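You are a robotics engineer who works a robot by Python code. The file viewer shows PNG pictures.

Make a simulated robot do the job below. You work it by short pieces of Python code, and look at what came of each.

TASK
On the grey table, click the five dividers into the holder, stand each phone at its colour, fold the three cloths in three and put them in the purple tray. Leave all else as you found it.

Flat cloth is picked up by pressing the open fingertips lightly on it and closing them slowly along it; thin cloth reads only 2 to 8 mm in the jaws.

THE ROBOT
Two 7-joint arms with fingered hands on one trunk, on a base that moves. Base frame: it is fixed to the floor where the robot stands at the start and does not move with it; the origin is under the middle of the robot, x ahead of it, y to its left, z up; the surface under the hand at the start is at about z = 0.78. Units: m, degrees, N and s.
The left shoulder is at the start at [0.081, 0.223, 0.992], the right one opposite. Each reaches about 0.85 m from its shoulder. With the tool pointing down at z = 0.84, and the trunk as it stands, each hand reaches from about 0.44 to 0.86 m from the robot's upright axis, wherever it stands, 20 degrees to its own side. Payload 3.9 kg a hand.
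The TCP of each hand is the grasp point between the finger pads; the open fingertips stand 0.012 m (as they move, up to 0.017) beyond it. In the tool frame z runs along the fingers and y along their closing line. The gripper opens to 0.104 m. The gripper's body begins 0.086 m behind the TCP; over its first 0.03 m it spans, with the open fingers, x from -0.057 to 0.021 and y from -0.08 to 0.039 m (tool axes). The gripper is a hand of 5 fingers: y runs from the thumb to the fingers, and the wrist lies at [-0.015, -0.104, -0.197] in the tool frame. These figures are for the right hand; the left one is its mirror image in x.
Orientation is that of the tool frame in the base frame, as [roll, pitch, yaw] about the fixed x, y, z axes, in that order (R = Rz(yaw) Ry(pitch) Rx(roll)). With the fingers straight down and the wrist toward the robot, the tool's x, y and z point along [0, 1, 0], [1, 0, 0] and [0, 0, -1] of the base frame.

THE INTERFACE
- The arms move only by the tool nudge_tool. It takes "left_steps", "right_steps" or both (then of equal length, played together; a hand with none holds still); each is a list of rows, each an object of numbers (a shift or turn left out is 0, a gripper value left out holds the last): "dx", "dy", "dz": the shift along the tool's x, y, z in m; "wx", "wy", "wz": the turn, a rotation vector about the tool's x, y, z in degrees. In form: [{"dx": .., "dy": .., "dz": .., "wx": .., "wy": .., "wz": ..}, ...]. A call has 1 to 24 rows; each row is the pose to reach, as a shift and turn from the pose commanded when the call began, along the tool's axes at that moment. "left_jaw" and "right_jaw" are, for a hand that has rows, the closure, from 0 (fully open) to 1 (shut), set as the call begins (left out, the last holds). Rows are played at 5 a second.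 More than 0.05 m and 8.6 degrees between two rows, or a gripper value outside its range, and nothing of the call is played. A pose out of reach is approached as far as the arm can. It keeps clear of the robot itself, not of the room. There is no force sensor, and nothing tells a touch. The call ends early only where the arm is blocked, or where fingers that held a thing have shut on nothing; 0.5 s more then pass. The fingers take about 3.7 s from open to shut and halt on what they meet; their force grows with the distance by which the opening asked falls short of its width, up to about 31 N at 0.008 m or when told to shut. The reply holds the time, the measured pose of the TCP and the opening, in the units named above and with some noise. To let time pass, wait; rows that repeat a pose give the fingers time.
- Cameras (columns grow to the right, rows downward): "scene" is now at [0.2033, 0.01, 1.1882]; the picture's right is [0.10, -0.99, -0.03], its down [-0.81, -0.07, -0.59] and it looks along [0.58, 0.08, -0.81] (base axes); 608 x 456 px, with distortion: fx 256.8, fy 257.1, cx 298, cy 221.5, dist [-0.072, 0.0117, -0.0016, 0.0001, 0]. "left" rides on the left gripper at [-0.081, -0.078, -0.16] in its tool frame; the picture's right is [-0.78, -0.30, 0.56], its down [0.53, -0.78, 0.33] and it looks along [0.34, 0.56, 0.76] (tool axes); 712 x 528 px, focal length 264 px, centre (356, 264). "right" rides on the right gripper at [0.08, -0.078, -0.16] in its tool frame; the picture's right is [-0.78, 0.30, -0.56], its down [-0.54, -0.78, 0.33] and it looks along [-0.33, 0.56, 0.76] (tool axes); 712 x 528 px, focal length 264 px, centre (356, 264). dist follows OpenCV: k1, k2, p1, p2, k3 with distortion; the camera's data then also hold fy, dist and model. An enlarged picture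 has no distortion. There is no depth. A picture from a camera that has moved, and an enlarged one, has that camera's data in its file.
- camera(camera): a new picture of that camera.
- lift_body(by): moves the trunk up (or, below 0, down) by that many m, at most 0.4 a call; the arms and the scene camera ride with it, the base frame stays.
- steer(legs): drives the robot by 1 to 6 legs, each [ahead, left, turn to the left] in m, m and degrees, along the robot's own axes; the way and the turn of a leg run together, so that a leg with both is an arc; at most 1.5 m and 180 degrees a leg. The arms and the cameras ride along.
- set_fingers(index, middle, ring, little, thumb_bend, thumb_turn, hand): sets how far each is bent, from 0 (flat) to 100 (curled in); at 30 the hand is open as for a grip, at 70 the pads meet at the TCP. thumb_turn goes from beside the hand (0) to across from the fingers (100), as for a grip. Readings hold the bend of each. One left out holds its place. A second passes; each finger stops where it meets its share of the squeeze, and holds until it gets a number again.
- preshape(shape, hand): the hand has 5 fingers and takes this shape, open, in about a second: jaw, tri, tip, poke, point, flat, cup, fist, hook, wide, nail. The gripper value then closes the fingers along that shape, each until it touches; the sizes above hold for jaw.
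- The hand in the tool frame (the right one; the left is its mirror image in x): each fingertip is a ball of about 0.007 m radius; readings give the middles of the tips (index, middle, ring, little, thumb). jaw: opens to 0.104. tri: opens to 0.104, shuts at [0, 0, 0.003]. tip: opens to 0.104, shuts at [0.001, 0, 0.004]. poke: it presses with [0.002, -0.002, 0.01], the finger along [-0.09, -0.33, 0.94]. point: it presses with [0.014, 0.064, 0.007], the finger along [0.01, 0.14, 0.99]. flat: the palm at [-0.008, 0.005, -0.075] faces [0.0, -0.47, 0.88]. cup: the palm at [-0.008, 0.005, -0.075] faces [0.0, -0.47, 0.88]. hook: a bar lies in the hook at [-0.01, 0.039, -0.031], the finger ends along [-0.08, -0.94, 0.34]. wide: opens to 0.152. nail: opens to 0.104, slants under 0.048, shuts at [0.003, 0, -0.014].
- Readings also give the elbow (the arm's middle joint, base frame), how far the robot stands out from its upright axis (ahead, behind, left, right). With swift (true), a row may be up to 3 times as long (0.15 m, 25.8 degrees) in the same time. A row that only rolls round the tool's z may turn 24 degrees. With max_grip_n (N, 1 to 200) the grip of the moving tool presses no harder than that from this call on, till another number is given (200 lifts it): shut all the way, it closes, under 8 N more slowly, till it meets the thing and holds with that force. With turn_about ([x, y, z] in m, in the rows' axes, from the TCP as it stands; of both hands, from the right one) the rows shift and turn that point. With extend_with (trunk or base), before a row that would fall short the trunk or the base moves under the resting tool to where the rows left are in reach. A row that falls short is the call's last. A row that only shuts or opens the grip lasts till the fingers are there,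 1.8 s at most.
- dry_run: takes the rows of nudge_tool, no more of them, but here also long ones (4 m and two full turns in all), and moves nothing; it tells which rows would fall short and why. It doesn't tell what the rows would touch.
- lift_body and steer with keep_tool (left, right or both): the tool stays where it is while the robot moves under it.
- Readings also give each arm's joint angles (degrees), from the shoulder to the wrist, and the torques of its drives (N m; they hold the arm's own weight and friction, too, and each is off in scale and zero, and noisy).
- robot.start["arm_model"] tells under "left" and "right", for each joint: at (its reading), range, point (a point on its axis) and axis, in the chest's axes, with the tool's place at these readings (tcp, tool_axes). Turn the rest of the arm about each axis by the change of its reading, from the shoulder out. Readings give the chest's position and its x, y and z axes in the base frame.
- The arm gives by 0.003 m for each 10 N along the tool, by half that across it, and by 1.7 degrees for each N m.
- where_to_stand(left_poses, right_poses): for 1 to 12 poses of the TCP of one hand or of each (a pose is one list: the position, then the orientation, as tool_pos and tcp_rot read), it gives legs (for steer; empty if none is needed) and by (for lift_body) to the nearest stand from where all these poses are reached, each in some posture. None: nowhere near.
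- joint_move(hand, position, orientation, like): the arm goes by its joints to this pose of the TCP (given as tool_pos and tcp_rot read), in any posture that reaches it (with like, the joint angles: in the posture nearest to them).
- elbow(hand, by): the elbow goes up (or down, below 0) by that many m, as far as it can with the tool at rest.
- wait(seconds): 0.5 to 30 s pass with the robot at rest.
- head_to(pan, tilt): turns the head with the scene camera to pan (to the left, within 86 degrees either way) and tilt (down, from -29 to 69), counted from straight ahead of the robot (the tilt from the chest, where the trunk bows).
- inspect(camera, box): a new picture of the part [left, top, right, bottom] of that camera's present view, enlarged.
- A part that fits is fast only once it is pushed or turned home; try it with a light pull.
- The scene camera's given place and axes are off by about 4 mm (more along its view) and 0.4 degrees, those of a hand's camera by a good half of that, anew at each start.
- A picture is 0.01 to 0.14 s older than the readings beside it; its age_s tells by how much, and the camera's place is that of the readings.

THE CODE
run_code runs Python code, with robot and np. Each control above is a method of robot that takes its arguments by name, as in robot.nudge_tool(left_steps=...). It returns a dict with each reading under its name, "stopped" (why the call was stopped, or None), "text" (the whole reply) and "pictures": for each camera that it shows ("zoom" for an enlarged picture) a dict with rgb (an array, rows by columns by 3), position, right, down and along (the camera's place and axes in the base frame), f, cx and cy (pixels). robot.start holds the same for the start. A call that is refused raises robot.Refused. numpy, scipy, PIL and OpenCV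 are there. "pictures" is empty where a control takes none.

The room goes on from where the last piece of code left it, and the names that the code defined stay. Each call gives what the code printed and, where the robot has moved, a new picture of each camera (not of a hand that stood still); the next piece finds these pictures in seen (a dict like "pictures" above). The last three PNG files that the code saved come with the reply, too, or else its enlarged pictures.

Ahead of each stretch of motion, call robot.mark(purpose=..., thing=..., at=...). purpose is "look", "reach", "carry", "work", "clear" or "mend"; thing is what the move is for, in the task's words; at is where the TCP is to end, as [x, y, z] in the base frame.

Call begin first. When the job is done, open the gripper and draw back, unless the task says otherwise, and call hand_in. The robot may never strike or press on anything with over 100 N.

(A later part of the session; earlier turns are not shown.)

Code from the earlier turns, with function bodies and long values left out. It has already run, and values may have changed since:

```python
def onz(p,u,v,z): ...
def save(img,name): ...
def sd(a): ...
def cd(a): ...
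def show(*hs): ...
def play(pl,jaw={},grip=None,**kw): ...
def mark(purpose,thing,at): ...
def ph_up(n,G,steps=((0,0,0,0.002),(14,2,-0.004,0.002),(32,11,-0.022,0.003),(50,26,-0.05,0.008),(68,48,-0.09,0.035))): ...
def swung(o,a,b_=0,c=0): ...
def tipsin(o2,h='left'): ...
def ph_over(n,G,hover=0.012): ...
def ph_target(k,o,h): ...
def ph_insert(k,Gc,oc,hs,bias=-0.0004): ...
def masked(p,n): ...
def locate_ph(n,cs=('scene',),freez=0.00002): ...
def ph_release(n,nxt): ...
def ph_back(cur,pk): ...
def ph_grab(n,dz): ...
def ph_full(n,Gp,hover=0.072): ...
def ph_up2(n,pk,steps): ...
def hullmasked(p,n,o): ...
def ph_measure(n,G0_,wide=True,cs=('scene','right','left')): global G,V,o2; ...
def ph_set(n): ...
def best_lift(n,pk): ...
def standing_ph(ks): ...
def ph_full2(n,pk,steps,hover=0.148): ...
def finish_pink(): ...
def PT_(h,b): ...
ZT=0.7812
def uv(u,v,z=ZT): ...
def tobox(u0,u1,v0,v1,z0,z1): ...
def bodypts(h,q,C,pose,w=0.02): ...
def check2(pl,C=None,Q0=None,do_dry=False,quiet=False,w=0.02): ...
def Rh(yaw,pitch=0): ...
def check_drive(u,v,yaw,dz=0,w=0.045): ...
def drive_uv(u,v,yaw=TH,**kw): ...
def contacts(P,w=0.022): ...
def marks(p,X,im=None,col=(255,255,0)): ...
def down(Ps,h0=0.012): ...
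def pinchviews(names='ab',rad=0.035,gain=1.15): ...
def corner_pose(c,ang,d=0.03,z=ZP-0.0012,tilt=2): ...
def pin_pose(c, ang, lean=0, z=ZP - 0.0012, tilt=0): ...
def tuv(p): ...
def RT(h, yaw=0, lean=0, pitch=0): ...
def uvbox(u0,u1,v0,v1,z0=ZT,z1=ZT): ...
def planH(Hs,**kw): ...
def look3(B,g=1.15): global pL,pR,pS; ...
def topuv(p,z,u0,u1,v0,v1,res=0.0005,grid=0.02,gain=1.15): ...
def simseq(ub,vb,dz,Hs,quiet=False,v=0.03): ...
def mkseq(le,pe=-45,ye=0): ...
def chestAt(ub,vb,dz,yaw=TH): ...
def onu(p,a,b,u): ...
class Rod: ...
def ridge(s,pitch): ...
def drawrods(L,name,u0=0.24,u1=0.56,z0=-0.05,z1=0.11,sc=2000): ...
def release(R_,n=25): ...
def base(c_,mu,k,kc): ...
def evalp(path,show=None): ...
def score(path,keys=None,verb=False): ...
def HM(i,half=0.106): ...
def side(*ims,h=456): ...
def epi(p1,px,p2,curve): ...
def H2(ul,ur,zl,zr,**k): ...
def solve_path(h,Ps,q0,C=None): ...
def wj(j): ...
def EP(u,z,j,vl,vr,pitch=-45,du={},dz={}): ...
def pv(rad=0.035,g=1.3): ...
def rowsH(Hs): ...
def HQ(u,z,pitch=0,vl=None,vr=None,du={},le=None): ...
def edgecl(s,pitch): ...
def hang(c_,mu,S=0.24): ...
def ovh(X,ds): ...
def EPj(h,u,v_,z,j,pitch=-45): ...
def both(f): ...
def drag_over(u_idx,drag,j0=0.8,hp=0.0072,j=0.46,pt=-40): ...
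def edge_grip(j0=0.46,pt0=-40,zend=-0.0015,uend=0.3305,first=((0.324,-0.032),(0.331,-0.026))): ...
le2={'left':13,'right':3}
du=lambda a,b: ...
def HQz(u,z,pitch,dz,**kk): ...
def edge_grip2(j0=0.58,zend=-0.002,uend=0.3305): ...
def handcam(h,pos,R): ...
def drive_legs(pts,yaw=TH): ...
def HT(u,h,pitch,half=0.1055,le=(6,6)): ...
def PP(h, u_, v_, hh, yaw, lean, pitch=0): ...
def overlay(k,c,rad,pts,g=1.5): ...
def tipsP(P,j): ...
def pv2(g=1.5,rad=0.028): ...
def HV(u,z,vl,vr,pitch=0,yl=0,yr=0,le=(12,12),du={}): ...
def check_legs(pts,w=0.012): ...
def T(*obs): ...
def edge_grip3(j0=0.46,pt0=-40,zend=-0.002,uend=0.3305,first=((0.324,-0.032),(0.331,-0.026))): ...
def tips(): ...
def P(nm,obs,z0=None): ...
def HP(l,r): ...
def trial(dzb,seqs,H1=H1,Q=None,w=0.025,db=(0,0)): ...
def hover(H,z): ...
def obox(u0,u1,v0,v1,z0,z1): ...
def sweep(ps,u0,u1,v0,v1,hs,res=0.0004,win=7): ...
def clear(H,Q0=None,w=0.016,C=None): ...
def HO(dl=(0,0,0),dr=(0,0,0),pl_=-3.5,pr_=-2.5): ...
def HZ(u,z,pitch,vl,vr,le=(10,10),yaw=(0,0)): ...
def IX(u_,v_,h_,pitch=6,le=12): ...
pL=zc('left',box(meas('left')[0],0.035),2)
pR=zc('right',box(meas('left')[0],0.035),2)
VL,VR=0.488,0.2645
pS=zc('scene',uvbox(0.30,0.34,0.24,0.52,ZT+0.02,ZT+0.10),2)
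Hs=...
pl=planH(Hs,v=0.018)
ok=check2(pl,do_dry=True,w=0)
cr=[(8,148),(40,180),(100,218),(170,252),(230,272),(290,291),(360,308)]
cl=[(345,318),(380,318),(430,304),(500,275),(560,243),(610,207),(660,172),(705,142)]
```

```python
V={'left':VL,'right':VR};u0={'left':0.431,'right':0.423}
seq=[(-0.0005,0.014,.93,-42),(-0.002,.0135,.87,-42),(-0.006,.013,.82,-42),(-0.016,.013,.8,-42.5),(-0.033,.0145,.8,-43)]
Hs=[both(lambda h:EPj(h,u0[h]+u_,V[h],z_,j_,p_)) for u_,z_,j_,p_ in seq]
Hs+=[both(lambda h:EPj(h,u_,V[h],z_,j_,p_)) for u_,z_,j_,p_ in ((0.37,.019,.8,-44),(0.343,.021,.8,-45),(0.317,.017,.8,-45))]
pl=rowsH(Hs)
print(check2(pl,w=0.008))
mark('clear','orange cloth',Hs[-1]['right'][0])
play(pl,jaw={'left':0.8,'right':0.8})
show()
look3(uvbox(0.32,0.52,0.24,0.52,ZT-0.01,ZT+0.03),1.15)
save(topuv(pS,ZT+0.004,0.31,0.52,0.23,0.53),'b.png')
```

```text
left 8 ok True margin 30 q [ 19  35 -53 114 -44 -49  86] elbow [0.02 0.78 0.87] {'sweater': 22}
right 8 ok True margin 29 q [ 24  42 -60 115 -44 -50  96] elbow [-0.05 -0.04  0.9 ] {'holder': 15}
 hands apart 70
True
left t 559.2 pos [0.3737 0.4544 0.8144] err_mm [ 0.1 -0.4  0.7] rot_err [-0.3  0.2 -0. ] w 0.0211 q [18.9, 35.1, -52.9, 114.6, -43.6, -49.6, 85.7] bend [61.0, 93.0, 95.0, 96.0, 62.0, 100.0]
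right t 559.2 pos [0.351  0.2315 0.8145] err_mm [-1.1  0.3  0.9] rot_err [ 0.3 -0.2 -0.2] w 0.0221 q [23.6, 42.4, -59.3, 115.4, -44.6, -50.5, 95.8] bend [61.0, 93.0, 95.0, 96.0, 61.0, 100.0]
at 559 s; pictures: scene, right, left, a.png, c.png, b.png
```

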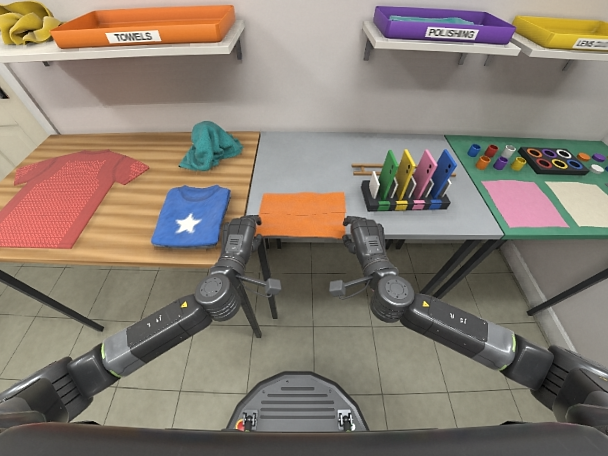

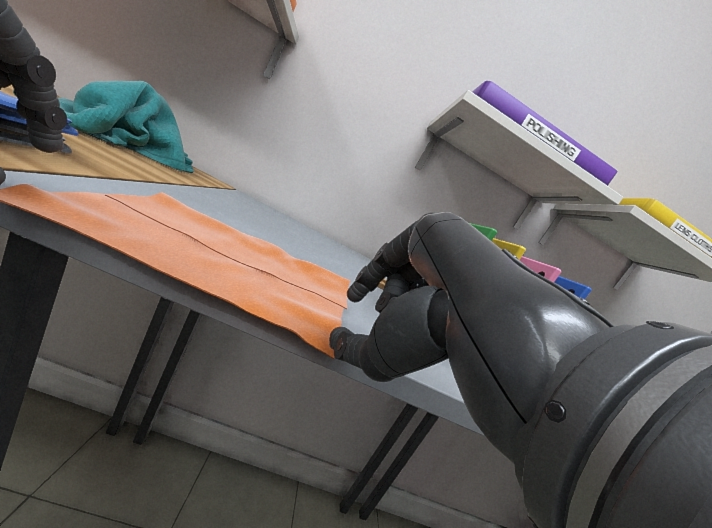

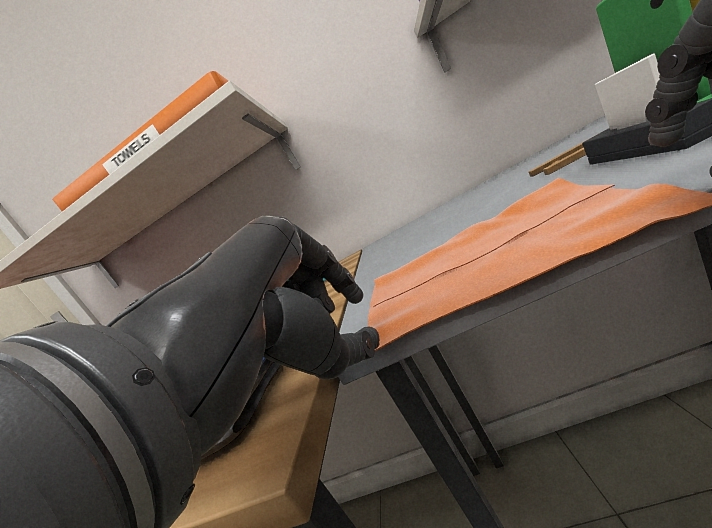

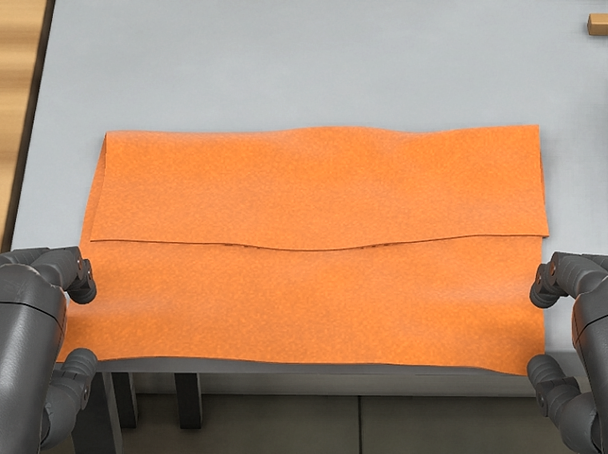

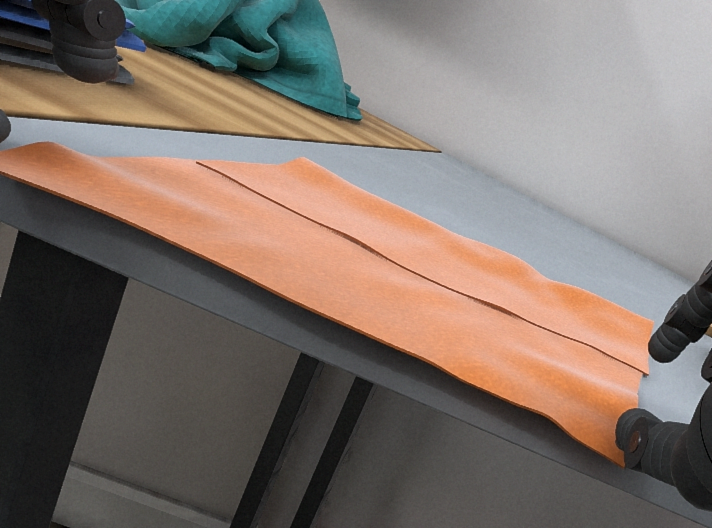

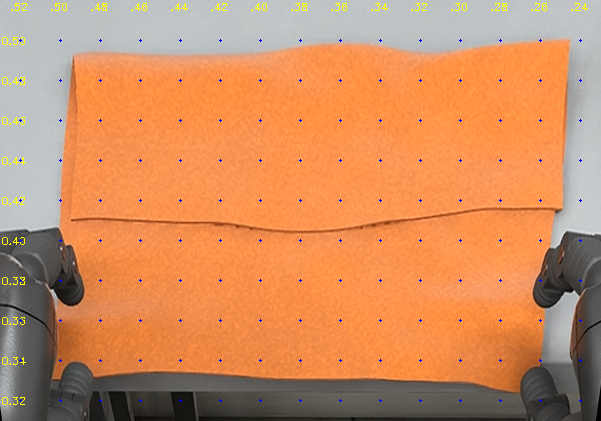

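```python
LE={'left':8,'right':16}
V={'left':0.488,'right':0.273}
def drag_over2(u_idx,drag,j0=0.8,hp=0.0072,j=0.46,pt=-40):
    w2=2*wj(j);ut=u_idx-w2*cd(pt);zt=hp+w2*sd(pt)+0.0005
    seq=[(0.311,0.009),(0.307,-0.003),(0.306,-0.014),(0.309,-0.024),(0.317,-0.030),(0.5*(0.317+ut),zt+0.008),(ut,zt+0.005),(ut,zt+0.002),(ut,zt)]
    Hs=[both(lambda h:EPj(h,u_,V[h],z_,max(j,j0-0.054*(i+1)),max(-45+2*i,-45) if -45+2*i<pt else pt)) for i,(u_,z_) in enumerate(seq)]
    Hs+=[both(lambda h:EPj(h,ut-drag[h]*f,V[h],zt,j,pt)) for f in(0.3,0.7,1)]
    return rowsH(Hs)
pl=drag_over2(0.389,{'left':0.0105,'right':0.004})
print(check2(pl,w=0.03))
mark('work','orange cloth',pl['right'][-1][0])
play(pl,jaw={'left':0.46,'right':0.46})
show();tips()
look3(uvbox(0.31,0.50,0.24,0.52,ZT-0.03,ZT+0.02),1.05)
```

```text
left 12 ok True margin 30 q [ 21  32 -54 105 -41 -48  85] elbow [0.03 0.77 0.87] {'wood': 17, 'sweater': 19}
right 12 ok True margin 31 q [ 27  39 -60 104 -42 -41 100] elbow [-0.03 -0.03  0.9 ] {}
 hands apart 68
True
left t 562.2 pos [0.3936 0.4521 0.7683] err_mm [-0.2 -0.7  0.6] rot_err [ 0.1 -0.  -0. ] w 0.0562 q [21.2, 31.7, -54.0, 105.8, -40.7, -48.3, 84.8] bend [48.0, 93.0, 95.0, 96.0, 49.0, 100.0]
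right t 562.2 pos [0.3782 0.2367 0.7686] err_mm [-1.4 -0.2  1. ] rot_err [ 0.3 -0.1 -0.3] w 0.0558 q [26.5, 39.4, -60.2, 104.6, -41.8, -41.7, 100.8] bend [48.0, 93.0, 95.0, 96.0, 50.0, 100.0]
left tip dist 71.6 index [0.3779 0.4868 0.008 ] thumb [ 0.3229  0.4871 -0.0378]
right tip dist 72.3 index [0.3833 0.2722 0.0075] thumb [ 0.327   0.2734 -0.038 ]
at 562 s; pictures: scene, right, left, a.png, b.png, c.png
```

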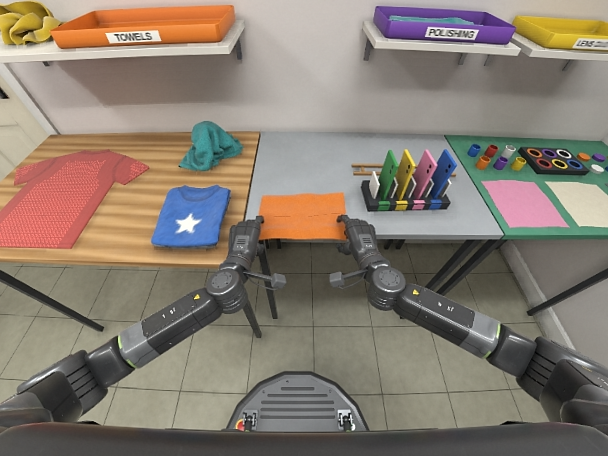

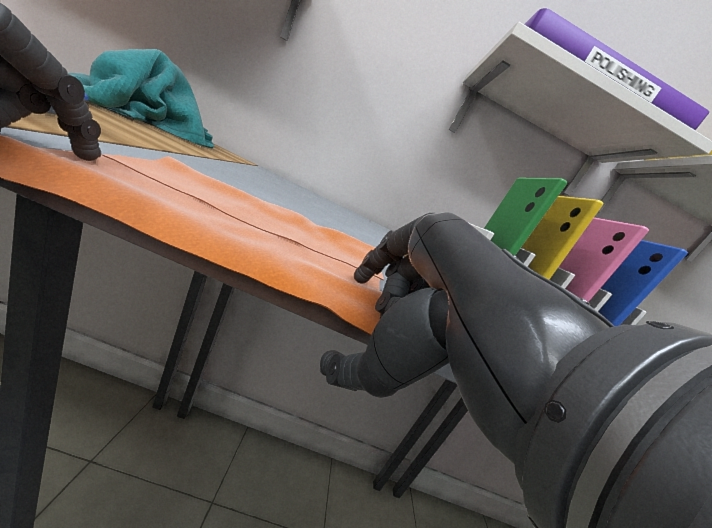

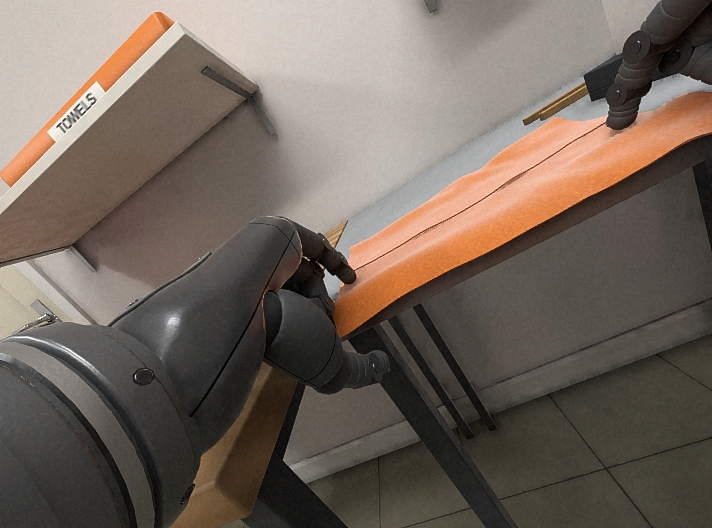

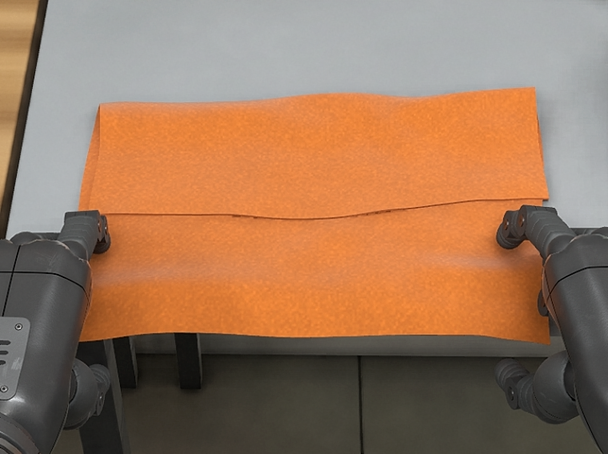

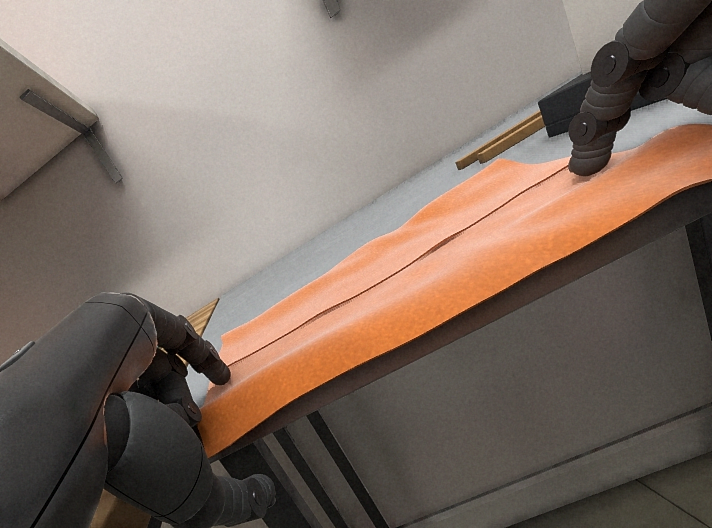

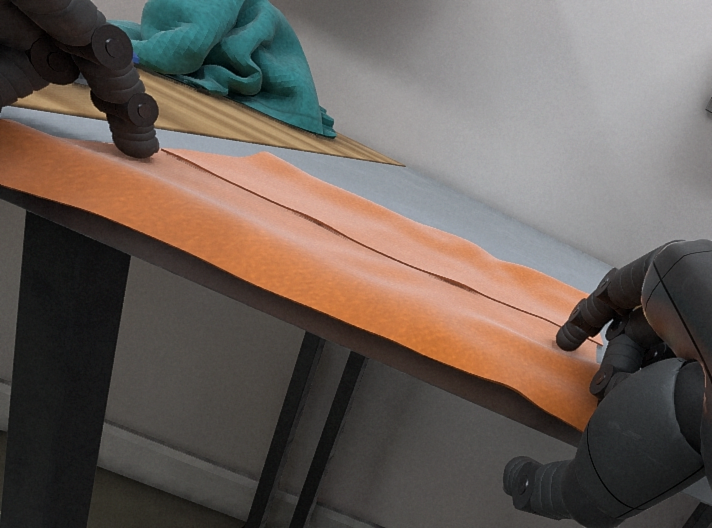

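```python
cl=[(205,459),(240,438),(280,405),(330,380),(400,346),(460,315),(540,269),(600,237),(670,195),(710,181)]
cr=[(0,186),(70,204),(150,238),(240,280),(340,320),(430,357),(510,388),(545,412),(585,432)]
for px in ((85,341),(110,339),(160,333),(300,337),(460,335),(515,340),(548,345)):
    a,e=epi(pS,px,pL,cl); b,e2=epi(pS,px,pR,cr)
    print(px,np.round(a-[0,0,ZT],4),e,np.round(b-[0,0,ZT],4),e2)
for px in ((110,213),(200,214),(310,219),(400,209),(540,199),(100,103),(230,103),(350,93),(430,96),(534,87)):
    print(px,np.round(tuv(onz(pS,*px,ZT+0.004)),4),np.round(tuv(onz(pS,*px,ZT+0.01)),4))
```

```text
(85, 341) [ 0.3301  0.4912 -0.0121] 0.0002 [ 0.3364  0.4911 -0.017 ] 0.0052
(110, 339) [ 0.3305  0.4783 -0.0107] 0.0002 [ 0.3305  0.4784 -0.0109] 0.0002
(160, 333) [ 0.3313  0.4528 -0.0063] 0.0 [ 0.3324  0.453  -0.008 ] 0.0
(300, 337) [ 0.3297  0.3823 -0.0069] 0.0 [ 0.3294  0.3823 -0.0066] 0.0002
(460, 335) [ 0.3285  0.3021 -0.0028] 0.0002 [ 0.3296  0.3017 -0.0041] 0.0006
(515, 340) [ 0.333  0.275 -0.009] 0.0058 [ 0.3284  0.274  -0.0067] 0.0002
(548, 345) [ 0.3414  0.2595 -0.0172] 0.0172 [ 0.3253  0.2589 -0.006 ] 0.0018
(110, 213) [0.4016 0.4831 0.7852] [0.3965 0.4821 0.7912]
(200, 214) [0.4013 0.4353 0.7852] [0.3962 0.4348 0.7912]
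(310, 219) [0.3982 0.377  0.7852] [0.3932 0.3771 0.7912]
(400, 209) [0.4055 0.3291 0.7852] [0.4004 0.3297 0.7912]
(540, 199) [0.4131 0.2538 0.7852] [0.4079 0.2552 0.7912]
(100, 103) [0.4834 0.4959 0.7852] [0.4775 0.4947 0.7912]
(230, 103) [0.484  0.4221 0.7852] [0.478  0.4217 0.7912]
(350, 93) [0.4926 0.3537 0.7852] [0.4865 0.3541 0.7912]
(430, 96) [0.4905 0.308  0.7852] [0.4845 0.3089 0.7912]
(534, 87) [0.4983 0.2478 0.7852] [0.4922 0.2493 0.7912]
at 562 s; pictures: none, as the robot has not moved
```

```python
pl=edge_grip3()
mark('reach','orange cloth',pl['right'][-1][0])
play(pl,jaw={'left':1,'right':1},grip=7)
show();tips()
pv2(1.0,0.03)
```

```text
left t 565.5 pos [0.3808 0.4532 0.7892] err_mm [ 0.  -0.8  0.8] rot_err [ 0.2  0.1 -0. ] w 0.0 q [18.8, 32.7, -54.0, 109.3, -47.8, -49.3, 87.7] bend [68.0, 98.0, 100.0, 100.0, 70.0, 100.0]
right t 565.5 pos [0.3591 0.2387 0.7895] err_mm [-1.  -0.1  1.1] rot_err [ 0.4 -0.  -0.2] w 0.0 q [22.2, 40.6, -58.3, 109.1, -50.2, -43.1, 103.4] bend [71.0, 98.0, 99.0, 100.0, 70.0, 100.0]
left tip dist 14.5 index [0.3426 0.4861 0.0086] thumb [ 0.3319  0.4871 -0.001 ]
right tip dist 12.0 index [0.3368 0.2751 0.0074] thumb [ 0.3301  0.2731 -0.0024]
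at 566 s; pictures: scene, right, left, a.png, b.png
```

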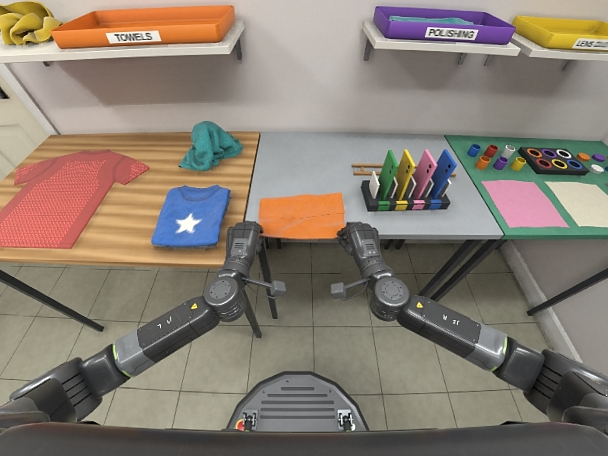

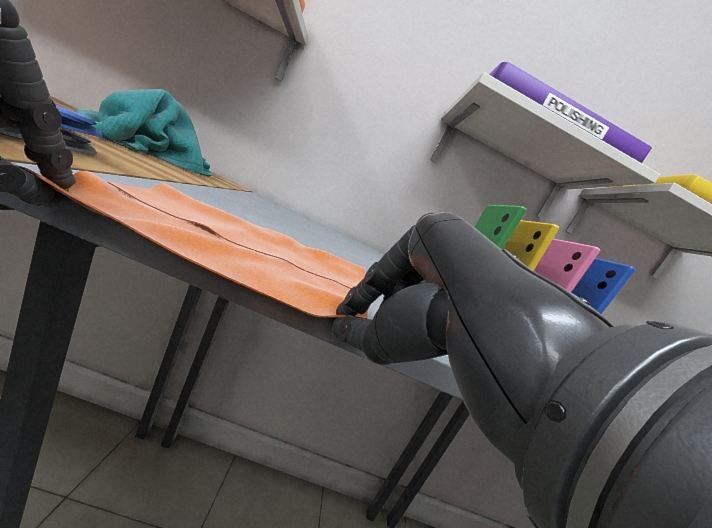

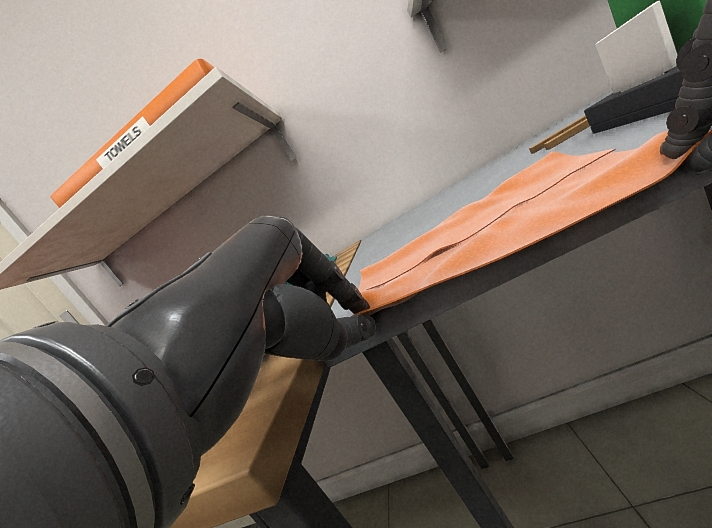

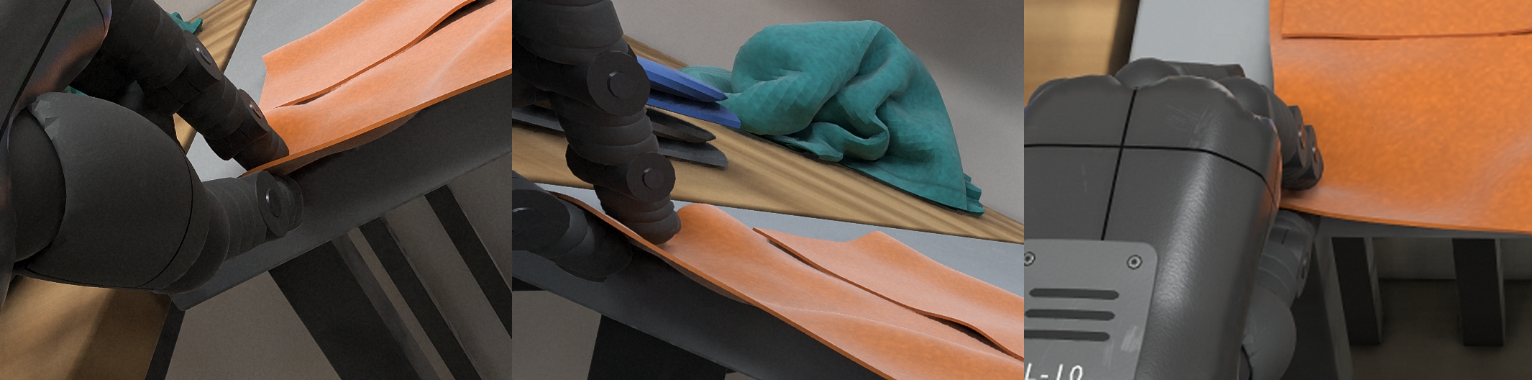

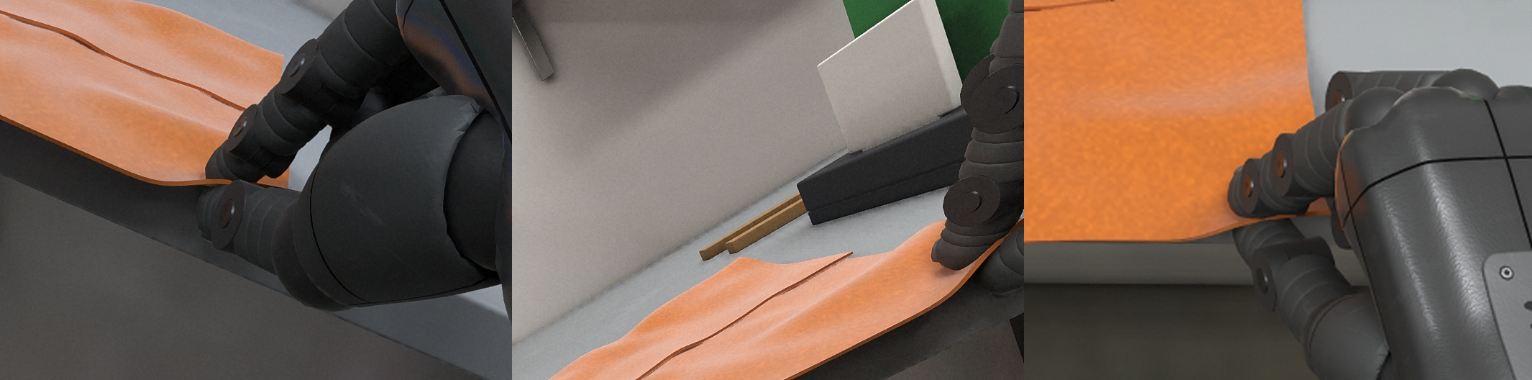

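```python
VL,VR=V['left'],V['right']
Hs=[HQ(0.322,0.018,-45),HQ(0.270,0.036,-41,du=du(0.002,-0.006))]
pl=planH(Hs,v=0.018)
ok=check2(pl,w=0,do_dry=True);print(ok)
mark('work','orange cloth',Hs[-1]['right'][0])
play(pl)
show();tips()
look3(uvbox(0.24,0.45,0.24,0.52,ZT-0.01,ZT+0.04),1.05)
save(topuv(pS,ZT+0.004,0.30,0.47,0.23,0.53),'b.png')
```

```text
left 6 ok True margin 20 q [ 14  37 -55 124 -42 -59  80] elbow [-0.01  0.8   0.87] {'wood': 37, 'sweater': 29}
right 6 ok True margin 19 q [ 18  47 -60 125 -43 -53  95] elbow [-0.08 -0.06  0.91] {}
 hands apart 67
dry 6 rows: every row is in reach
left fingertips at the last pose, as now bent (base frame): [[0.324, 0.457, 0.818], [0.281, 0.479, 0.855], [0.277, 0.497, 0.858], [0.275, 0.509, 0.86], [0.313, 0.459, 0.809]]
right fingertips at the last pose, as now bent (base frame): [[0.29, 0.25, 0.817], [0.251, 0.227, 0.853], [0.245, 0.21, 0.853], [0.242, 0.198, 0.854], [0.283, 0.249, 0.808]]
True
left t 567.2 pos [0.3175 0.4588 0.8177] err_mm [-0.  -0.9  0.5] rot_err [ 0.1  0.1 -0. ] w 0.0 q [14.5, 37.2, -55.4, 124.6, -41.9, -59.0, 80.0] bend [68.0, 100.0, 100.0, 100.0, 70.0, 100.0]
right t 567.2 pos [0.2875 0.2464 0.8179] err_mm [-1.5 -0.   0.7] rot_err [ 0.2  0.2 -0.3] w 0.0 q [17.7, 47.0, -60.3, 125.9, -43.2, -53.3, 95.5] bend [71.0, 100.0, 100.0, 100.0, 70.0, 100.0]
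left tip dist 14.5 index [0.2791 0.4856 0.0366] thumb [0.2677 0.4866 0.0278]
right tip dist 9.9 index [0.2633 0.2778 0.0354] thumb [0.2576 0.2744 0.0281]
at 567 s; pictures: scene, right, left, a.png, c.png, b.png
```

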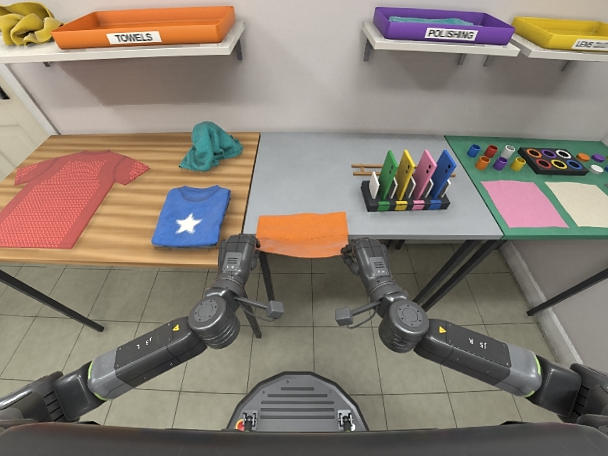

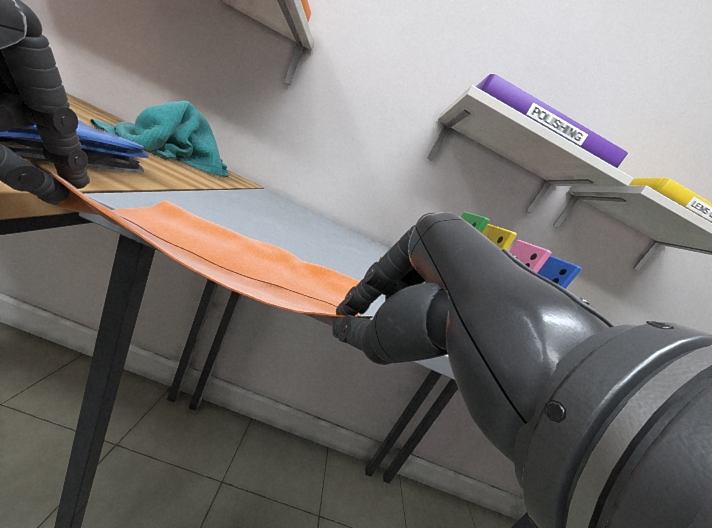

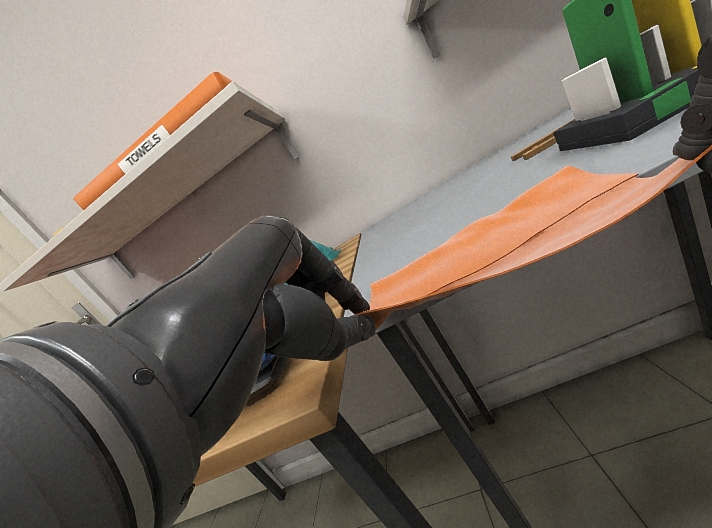

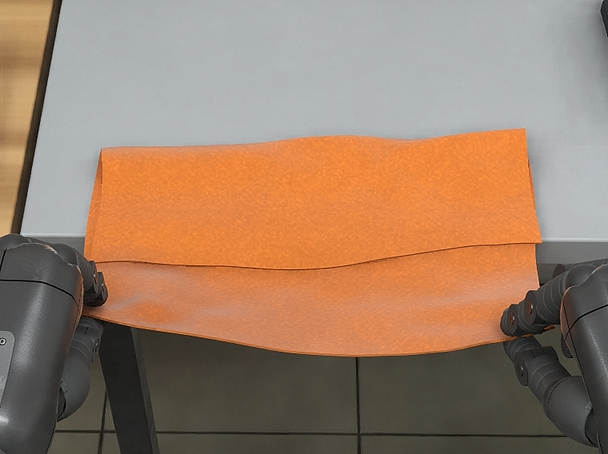

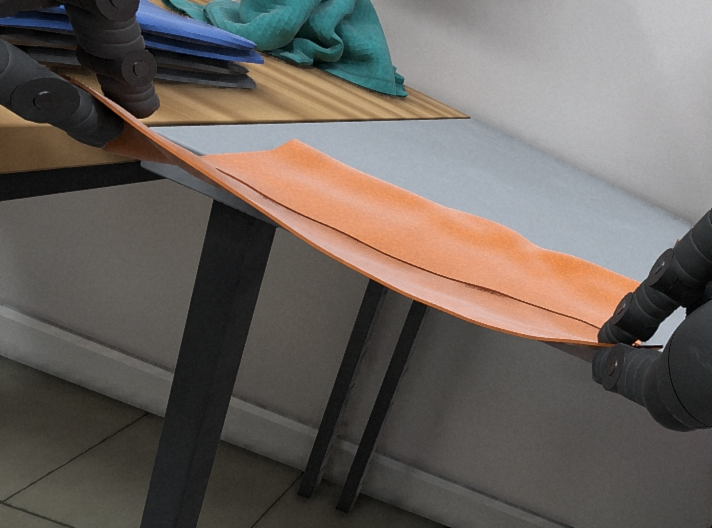

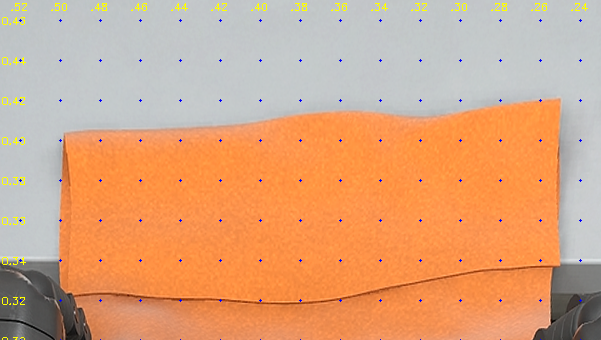

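```python
VR=0.2745
Hs=[HQ(0.282,0.054,-32,du=du(0.002,-0.003)),HQ(0.304,0.065,-20,du=du(0.002,0.0)),HQ(0.333,0.066,-3,du=du(0.002,0.004),le={'left':10,'right':10}),HQ(0.361,0.055,15,le=le2,du=du(0.002,0.008)),HQ(0.378,0.039,27,le=le2,du=du(0.002,0.011)),HQ(0.390,0.025,32,le=le2,du=du(0.002,0.013))]
pl=planH(Hs,v=0.018)
ok=check2(pl,w=0,do_dry=True);print(ok)
if ok:
    mark('work','orange cloth',Hs[-1]['right'][0])
    play(pl)
    show();tips()
    look3(uvbox(0.30,0.45,0.24,0.52,ZT-0.01,ZT+0.03),1.1)
```

```text
left 13 ok True margin 17 q [ 62  16 -47  61  53 -90  37] elbow [0.2  0.67 0.98] {'wood': 30, 'sweater': 22}
right 13 ok True margin 16 q [ 71  15 -62  54  59 -88  35] elbow [0.17 0.08 1.02] {'holder': 23}
 hands apart 41
dry 13 rows: every row is in reach
left fingertips at the last pose, as now bent (base frame): [[0.439, 0.446, 0.801], [0.467, 0.466, 0.855], [0.467, 0.484, 0.858], [0.47, 0.497, 0.861], [0.427, 0.448, 0.808]]
right fingertips at the last pose, as now bent (base frame): [[0.426, 0.239, 0.805], [0.455, 0.22, 0.857], [0.454, 0.203, 0.864], [0.454, 0.191, 0.868], [0.416, 0.236, 0.809]]
True
left t 570.9 pos [0.4371 0.4476 0.8065] err_mm [ 0.1 -0.6  0.3] rot_err [ 0.2  0.  -0.3] w 0.0 q [60.5, 14.8, -43.5, 63.2, 50.0, -92.4, 37.1] bend [68.0, 100.0, 100.0, 100.0, 70.0, 100.0]
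right t 570.9 pos [0.4268 0.2341 0.8068] err_mm [-0.7 -0.5  0.6] rot_err [ 0.3  0.2 -0.2] w 0.0 q [69.4, 15.5, -59.8, 57.3, 57.2, -89.5, 36.0] bend [71.0, 100.0, 100.0, 100.0, 70.0, 100.0]
left tip dist 14.9 index [0.3944 0.4855 0.0187] thumb [0.3822 0.4878 0.0269]
right tip dist 11.4 index [0.4008 0.2785 0.0236] thumb [0.3914 0.2737 0.0278]
at 571 s; pictures: scene, right, left, a.png, b.png, c.png
```

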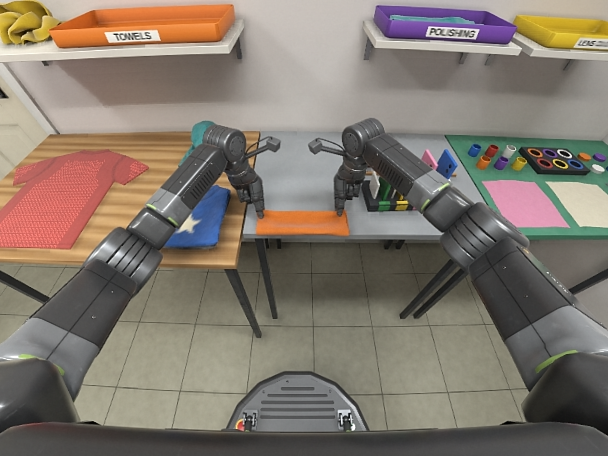

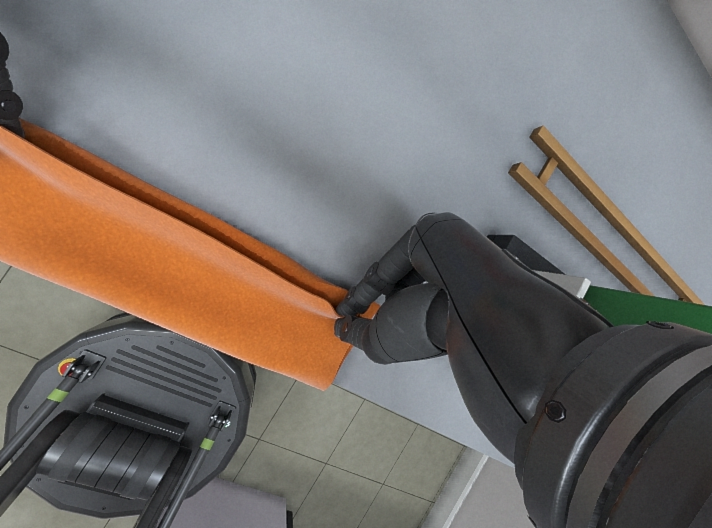

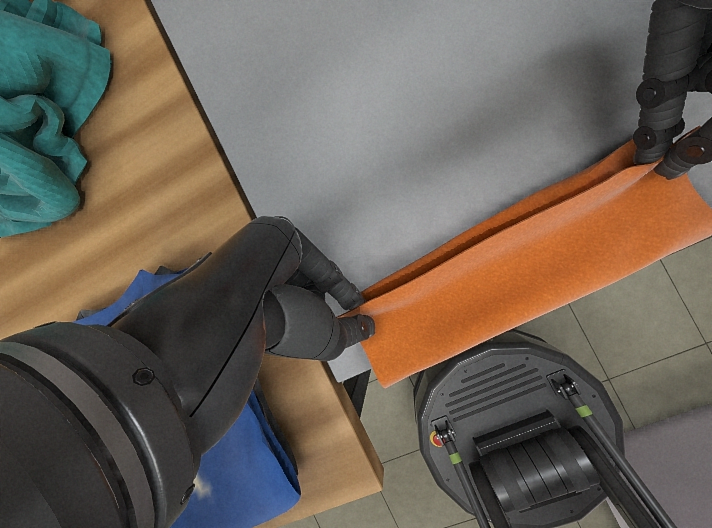

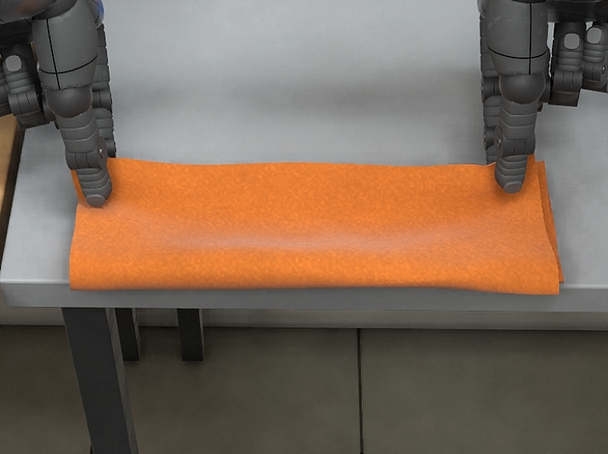

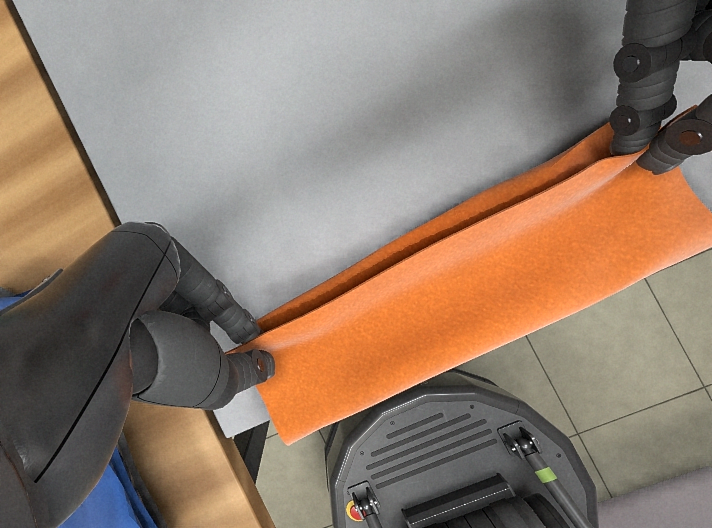

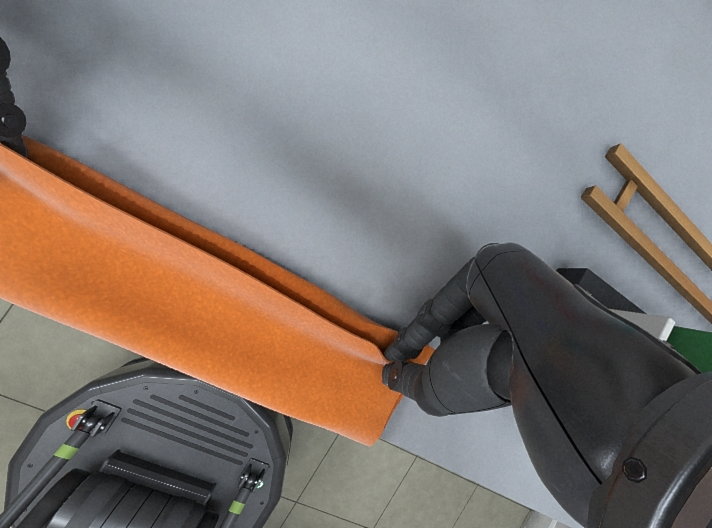

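```python
for nm,obs in (('nearL',[(pS,70,287),(pL,288,445)]),('nearR',[(pS,559,292),(pR,371,446)])):
    P(nm,obs)
cl=[(228,353),(270,330),(330,302),(400,264),(450,236),(520,203),(570,178),(600,160),(640,153)]
for px in ((115,157),(150,162),(200,165),(300,162),(400,166),(460,164),(490,163)):
    a,e=epi(pS,px,pL,cl); print('top',px,np.round(a-[0,0,ZT],4),e)
for px in ((260,319),(330,278),(400,238),(470,198),(540,164),(608,123)):
    print('far',px,np.round(tuv(onz(pL,*px,ZT+0.006)),4))
for px in ((28,137),(100,172),(200,224),(300,277),(395,329)):
    print('farR',px,np.round(tuv(onz(pR,*px,ZT+0.006)),4))
for px in ((288,445),(400,392),(550,323),(700,250)):
    print('near',px,np.round(tuv(onz(pL,*px,ZT+0.004)),4))
pv2(1.1,0.03)
```

```text
nearL [0.3307 0.4979 0.0127] [0.0002, 0.0002]
nearR [0.3363 0.2503 0.0034] [0.0006, 0.0006]
top (115, 157) [0.3991 0.4792 0.0338] 0.0004
top (150, 162) [0.3989 0.4613 0.0302] 0.0004
top (200, 165) [0.3984 0.4348 0.0286] 0.0006
top (300, 162) [0.4011 0.3826 0.0285] 0.0004
top (400, 166) [0.4011 0.3301 0.0256] 0.0
top (460, 164) [0.4024 0.2986 0.0259] 0.0002
top (490, 163) [0.3982 0.2838 0.0318] 0.0
far (260, 319) [0.4052 0.4799 0.7872]
far (330, 278) [0.4086 0.4309 0.7872]
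far (400, 238) [0.4113 0.3854 0.7872]
far (470, 198) [0.4139 0.3428 0.7872]
far (540, 164) [0.4133 0.3043 0.7872]
far (608, 123) [0.4166 0.2674 0.7872]
farR (28, 137) [0.4047 0.491  0.7872]
farR (100, 172) [0.4075 0.4607 0.7872]
farR (200, 224) [0.4105 0.4112 0.7872]
farR (300, 277) [0.4136 0.3513 0.7872]
farR (395, 329) [0.4162 0.281  0.7872]
near (288, 445) [0.3269 0.5005 0.7852]
near (400, 392) [0.3299 0.425  0.7852]
near (550, 323) [0.3324 0.3362 0.7852]
near (700, 250) [0.3365 0.2576 0.7852]
at 571 s; pictures: a.png, b.png
```

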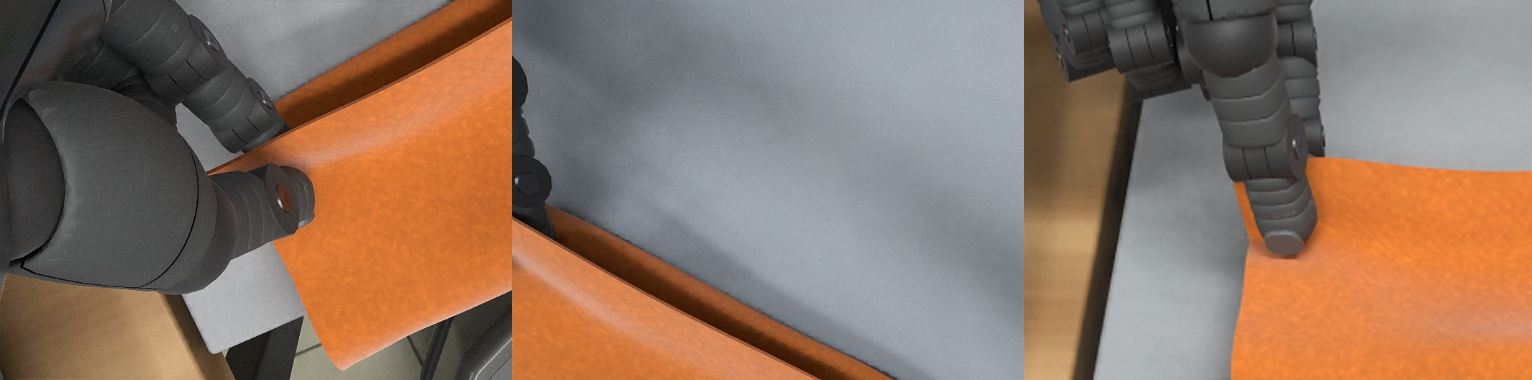

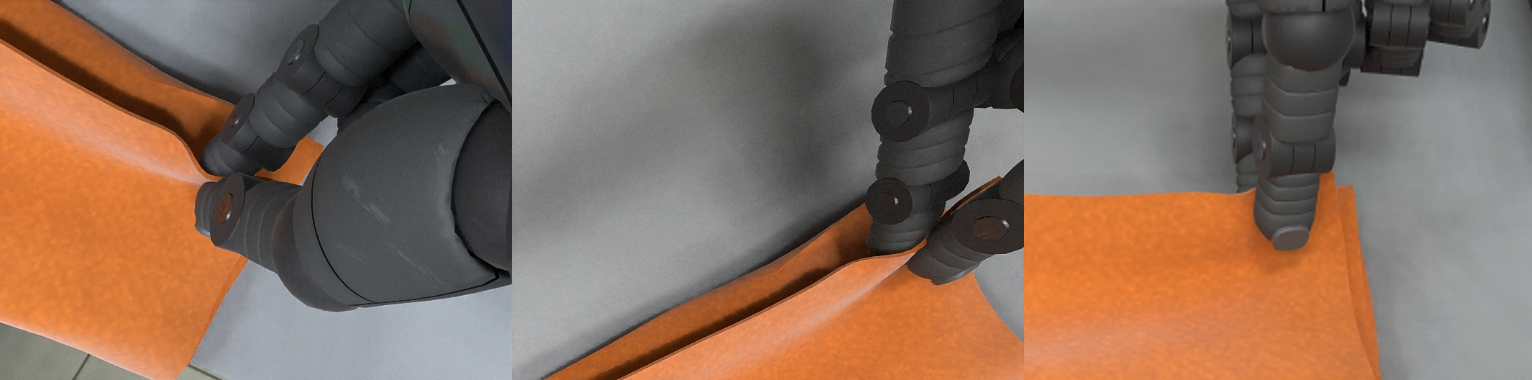

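```python
dz={'left':0.0,'right':-0.0045}
Hs=[HQz(0.391,0.020,32,{'right':-0.002},le=le2,du=du(0.003,0.015)),HQz(0.3915,0.016,32,dz,le=le2,du=du(0.003,0.016)),HQz(0.3915,0.0142,32,dz,le=le2,du=du(0.003,0.016)),HQz(0.3915,0.0142,32,dz,le=le2,du=du(0.0025,0.012)),HQz(0.3915,0.0142,32,dz,le=le2,du=du(0.002,0.008))]
pl=rowsH(Hs)
print(check2(pl,w=0))
play(pl)
show();tips()
look3(uvbox(0.30,0.45,0.24,0.52,ZT-0.01,ZT+0.03),1.1)
```

```text
left 5 ok True margin 25 q [ 61  15 -47  61  53 -89  37] elbow [0.2  0.67 0.98] {'wood': 19, 'sweater': 16}
right 5 ok True margin 27 q [ 68  15 -60  56  56 -88  36] elbow [0.16 0.08 1.01] {'holder': 23}
 hands apart 41
True
left t 572.2 pos [0.439  0.4475 0.796 ] err_mm [ 0.5 -0.5  0.6] rot_err [ 0.2  0.  -0.3] w 0.0 q [60.1, 14.3, -43.7, 61.5, 49.6, -90.9, 36.2] bend [68.0, 100.0, 100.0, 100.0, 70.0, 100.0]
right t 572.2 pos [0.4237 0.235  0.7917] err_mm [-0.3  0.1  0.8] rot_err [ 0.3  0.1 -0.2] w 0.0 q [67.9, 15.5, -60.0, 57.3, 56.4, -88.1, 36.0] bend [71.0, 100.0, 100.0, 100.0, 70.0, 100.0]
left tip dist 14.9 index [0.3963 0.4856 0.0082] thumb [0.3841 0.4879 0.0164]
right tip dist 11.4 index [0.3976 0.2791 0.0085] thumb [0.3882 0.2743 0.0127]
at 572 s; pictures: scene, right, left, a.png, b.png, c.png
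```

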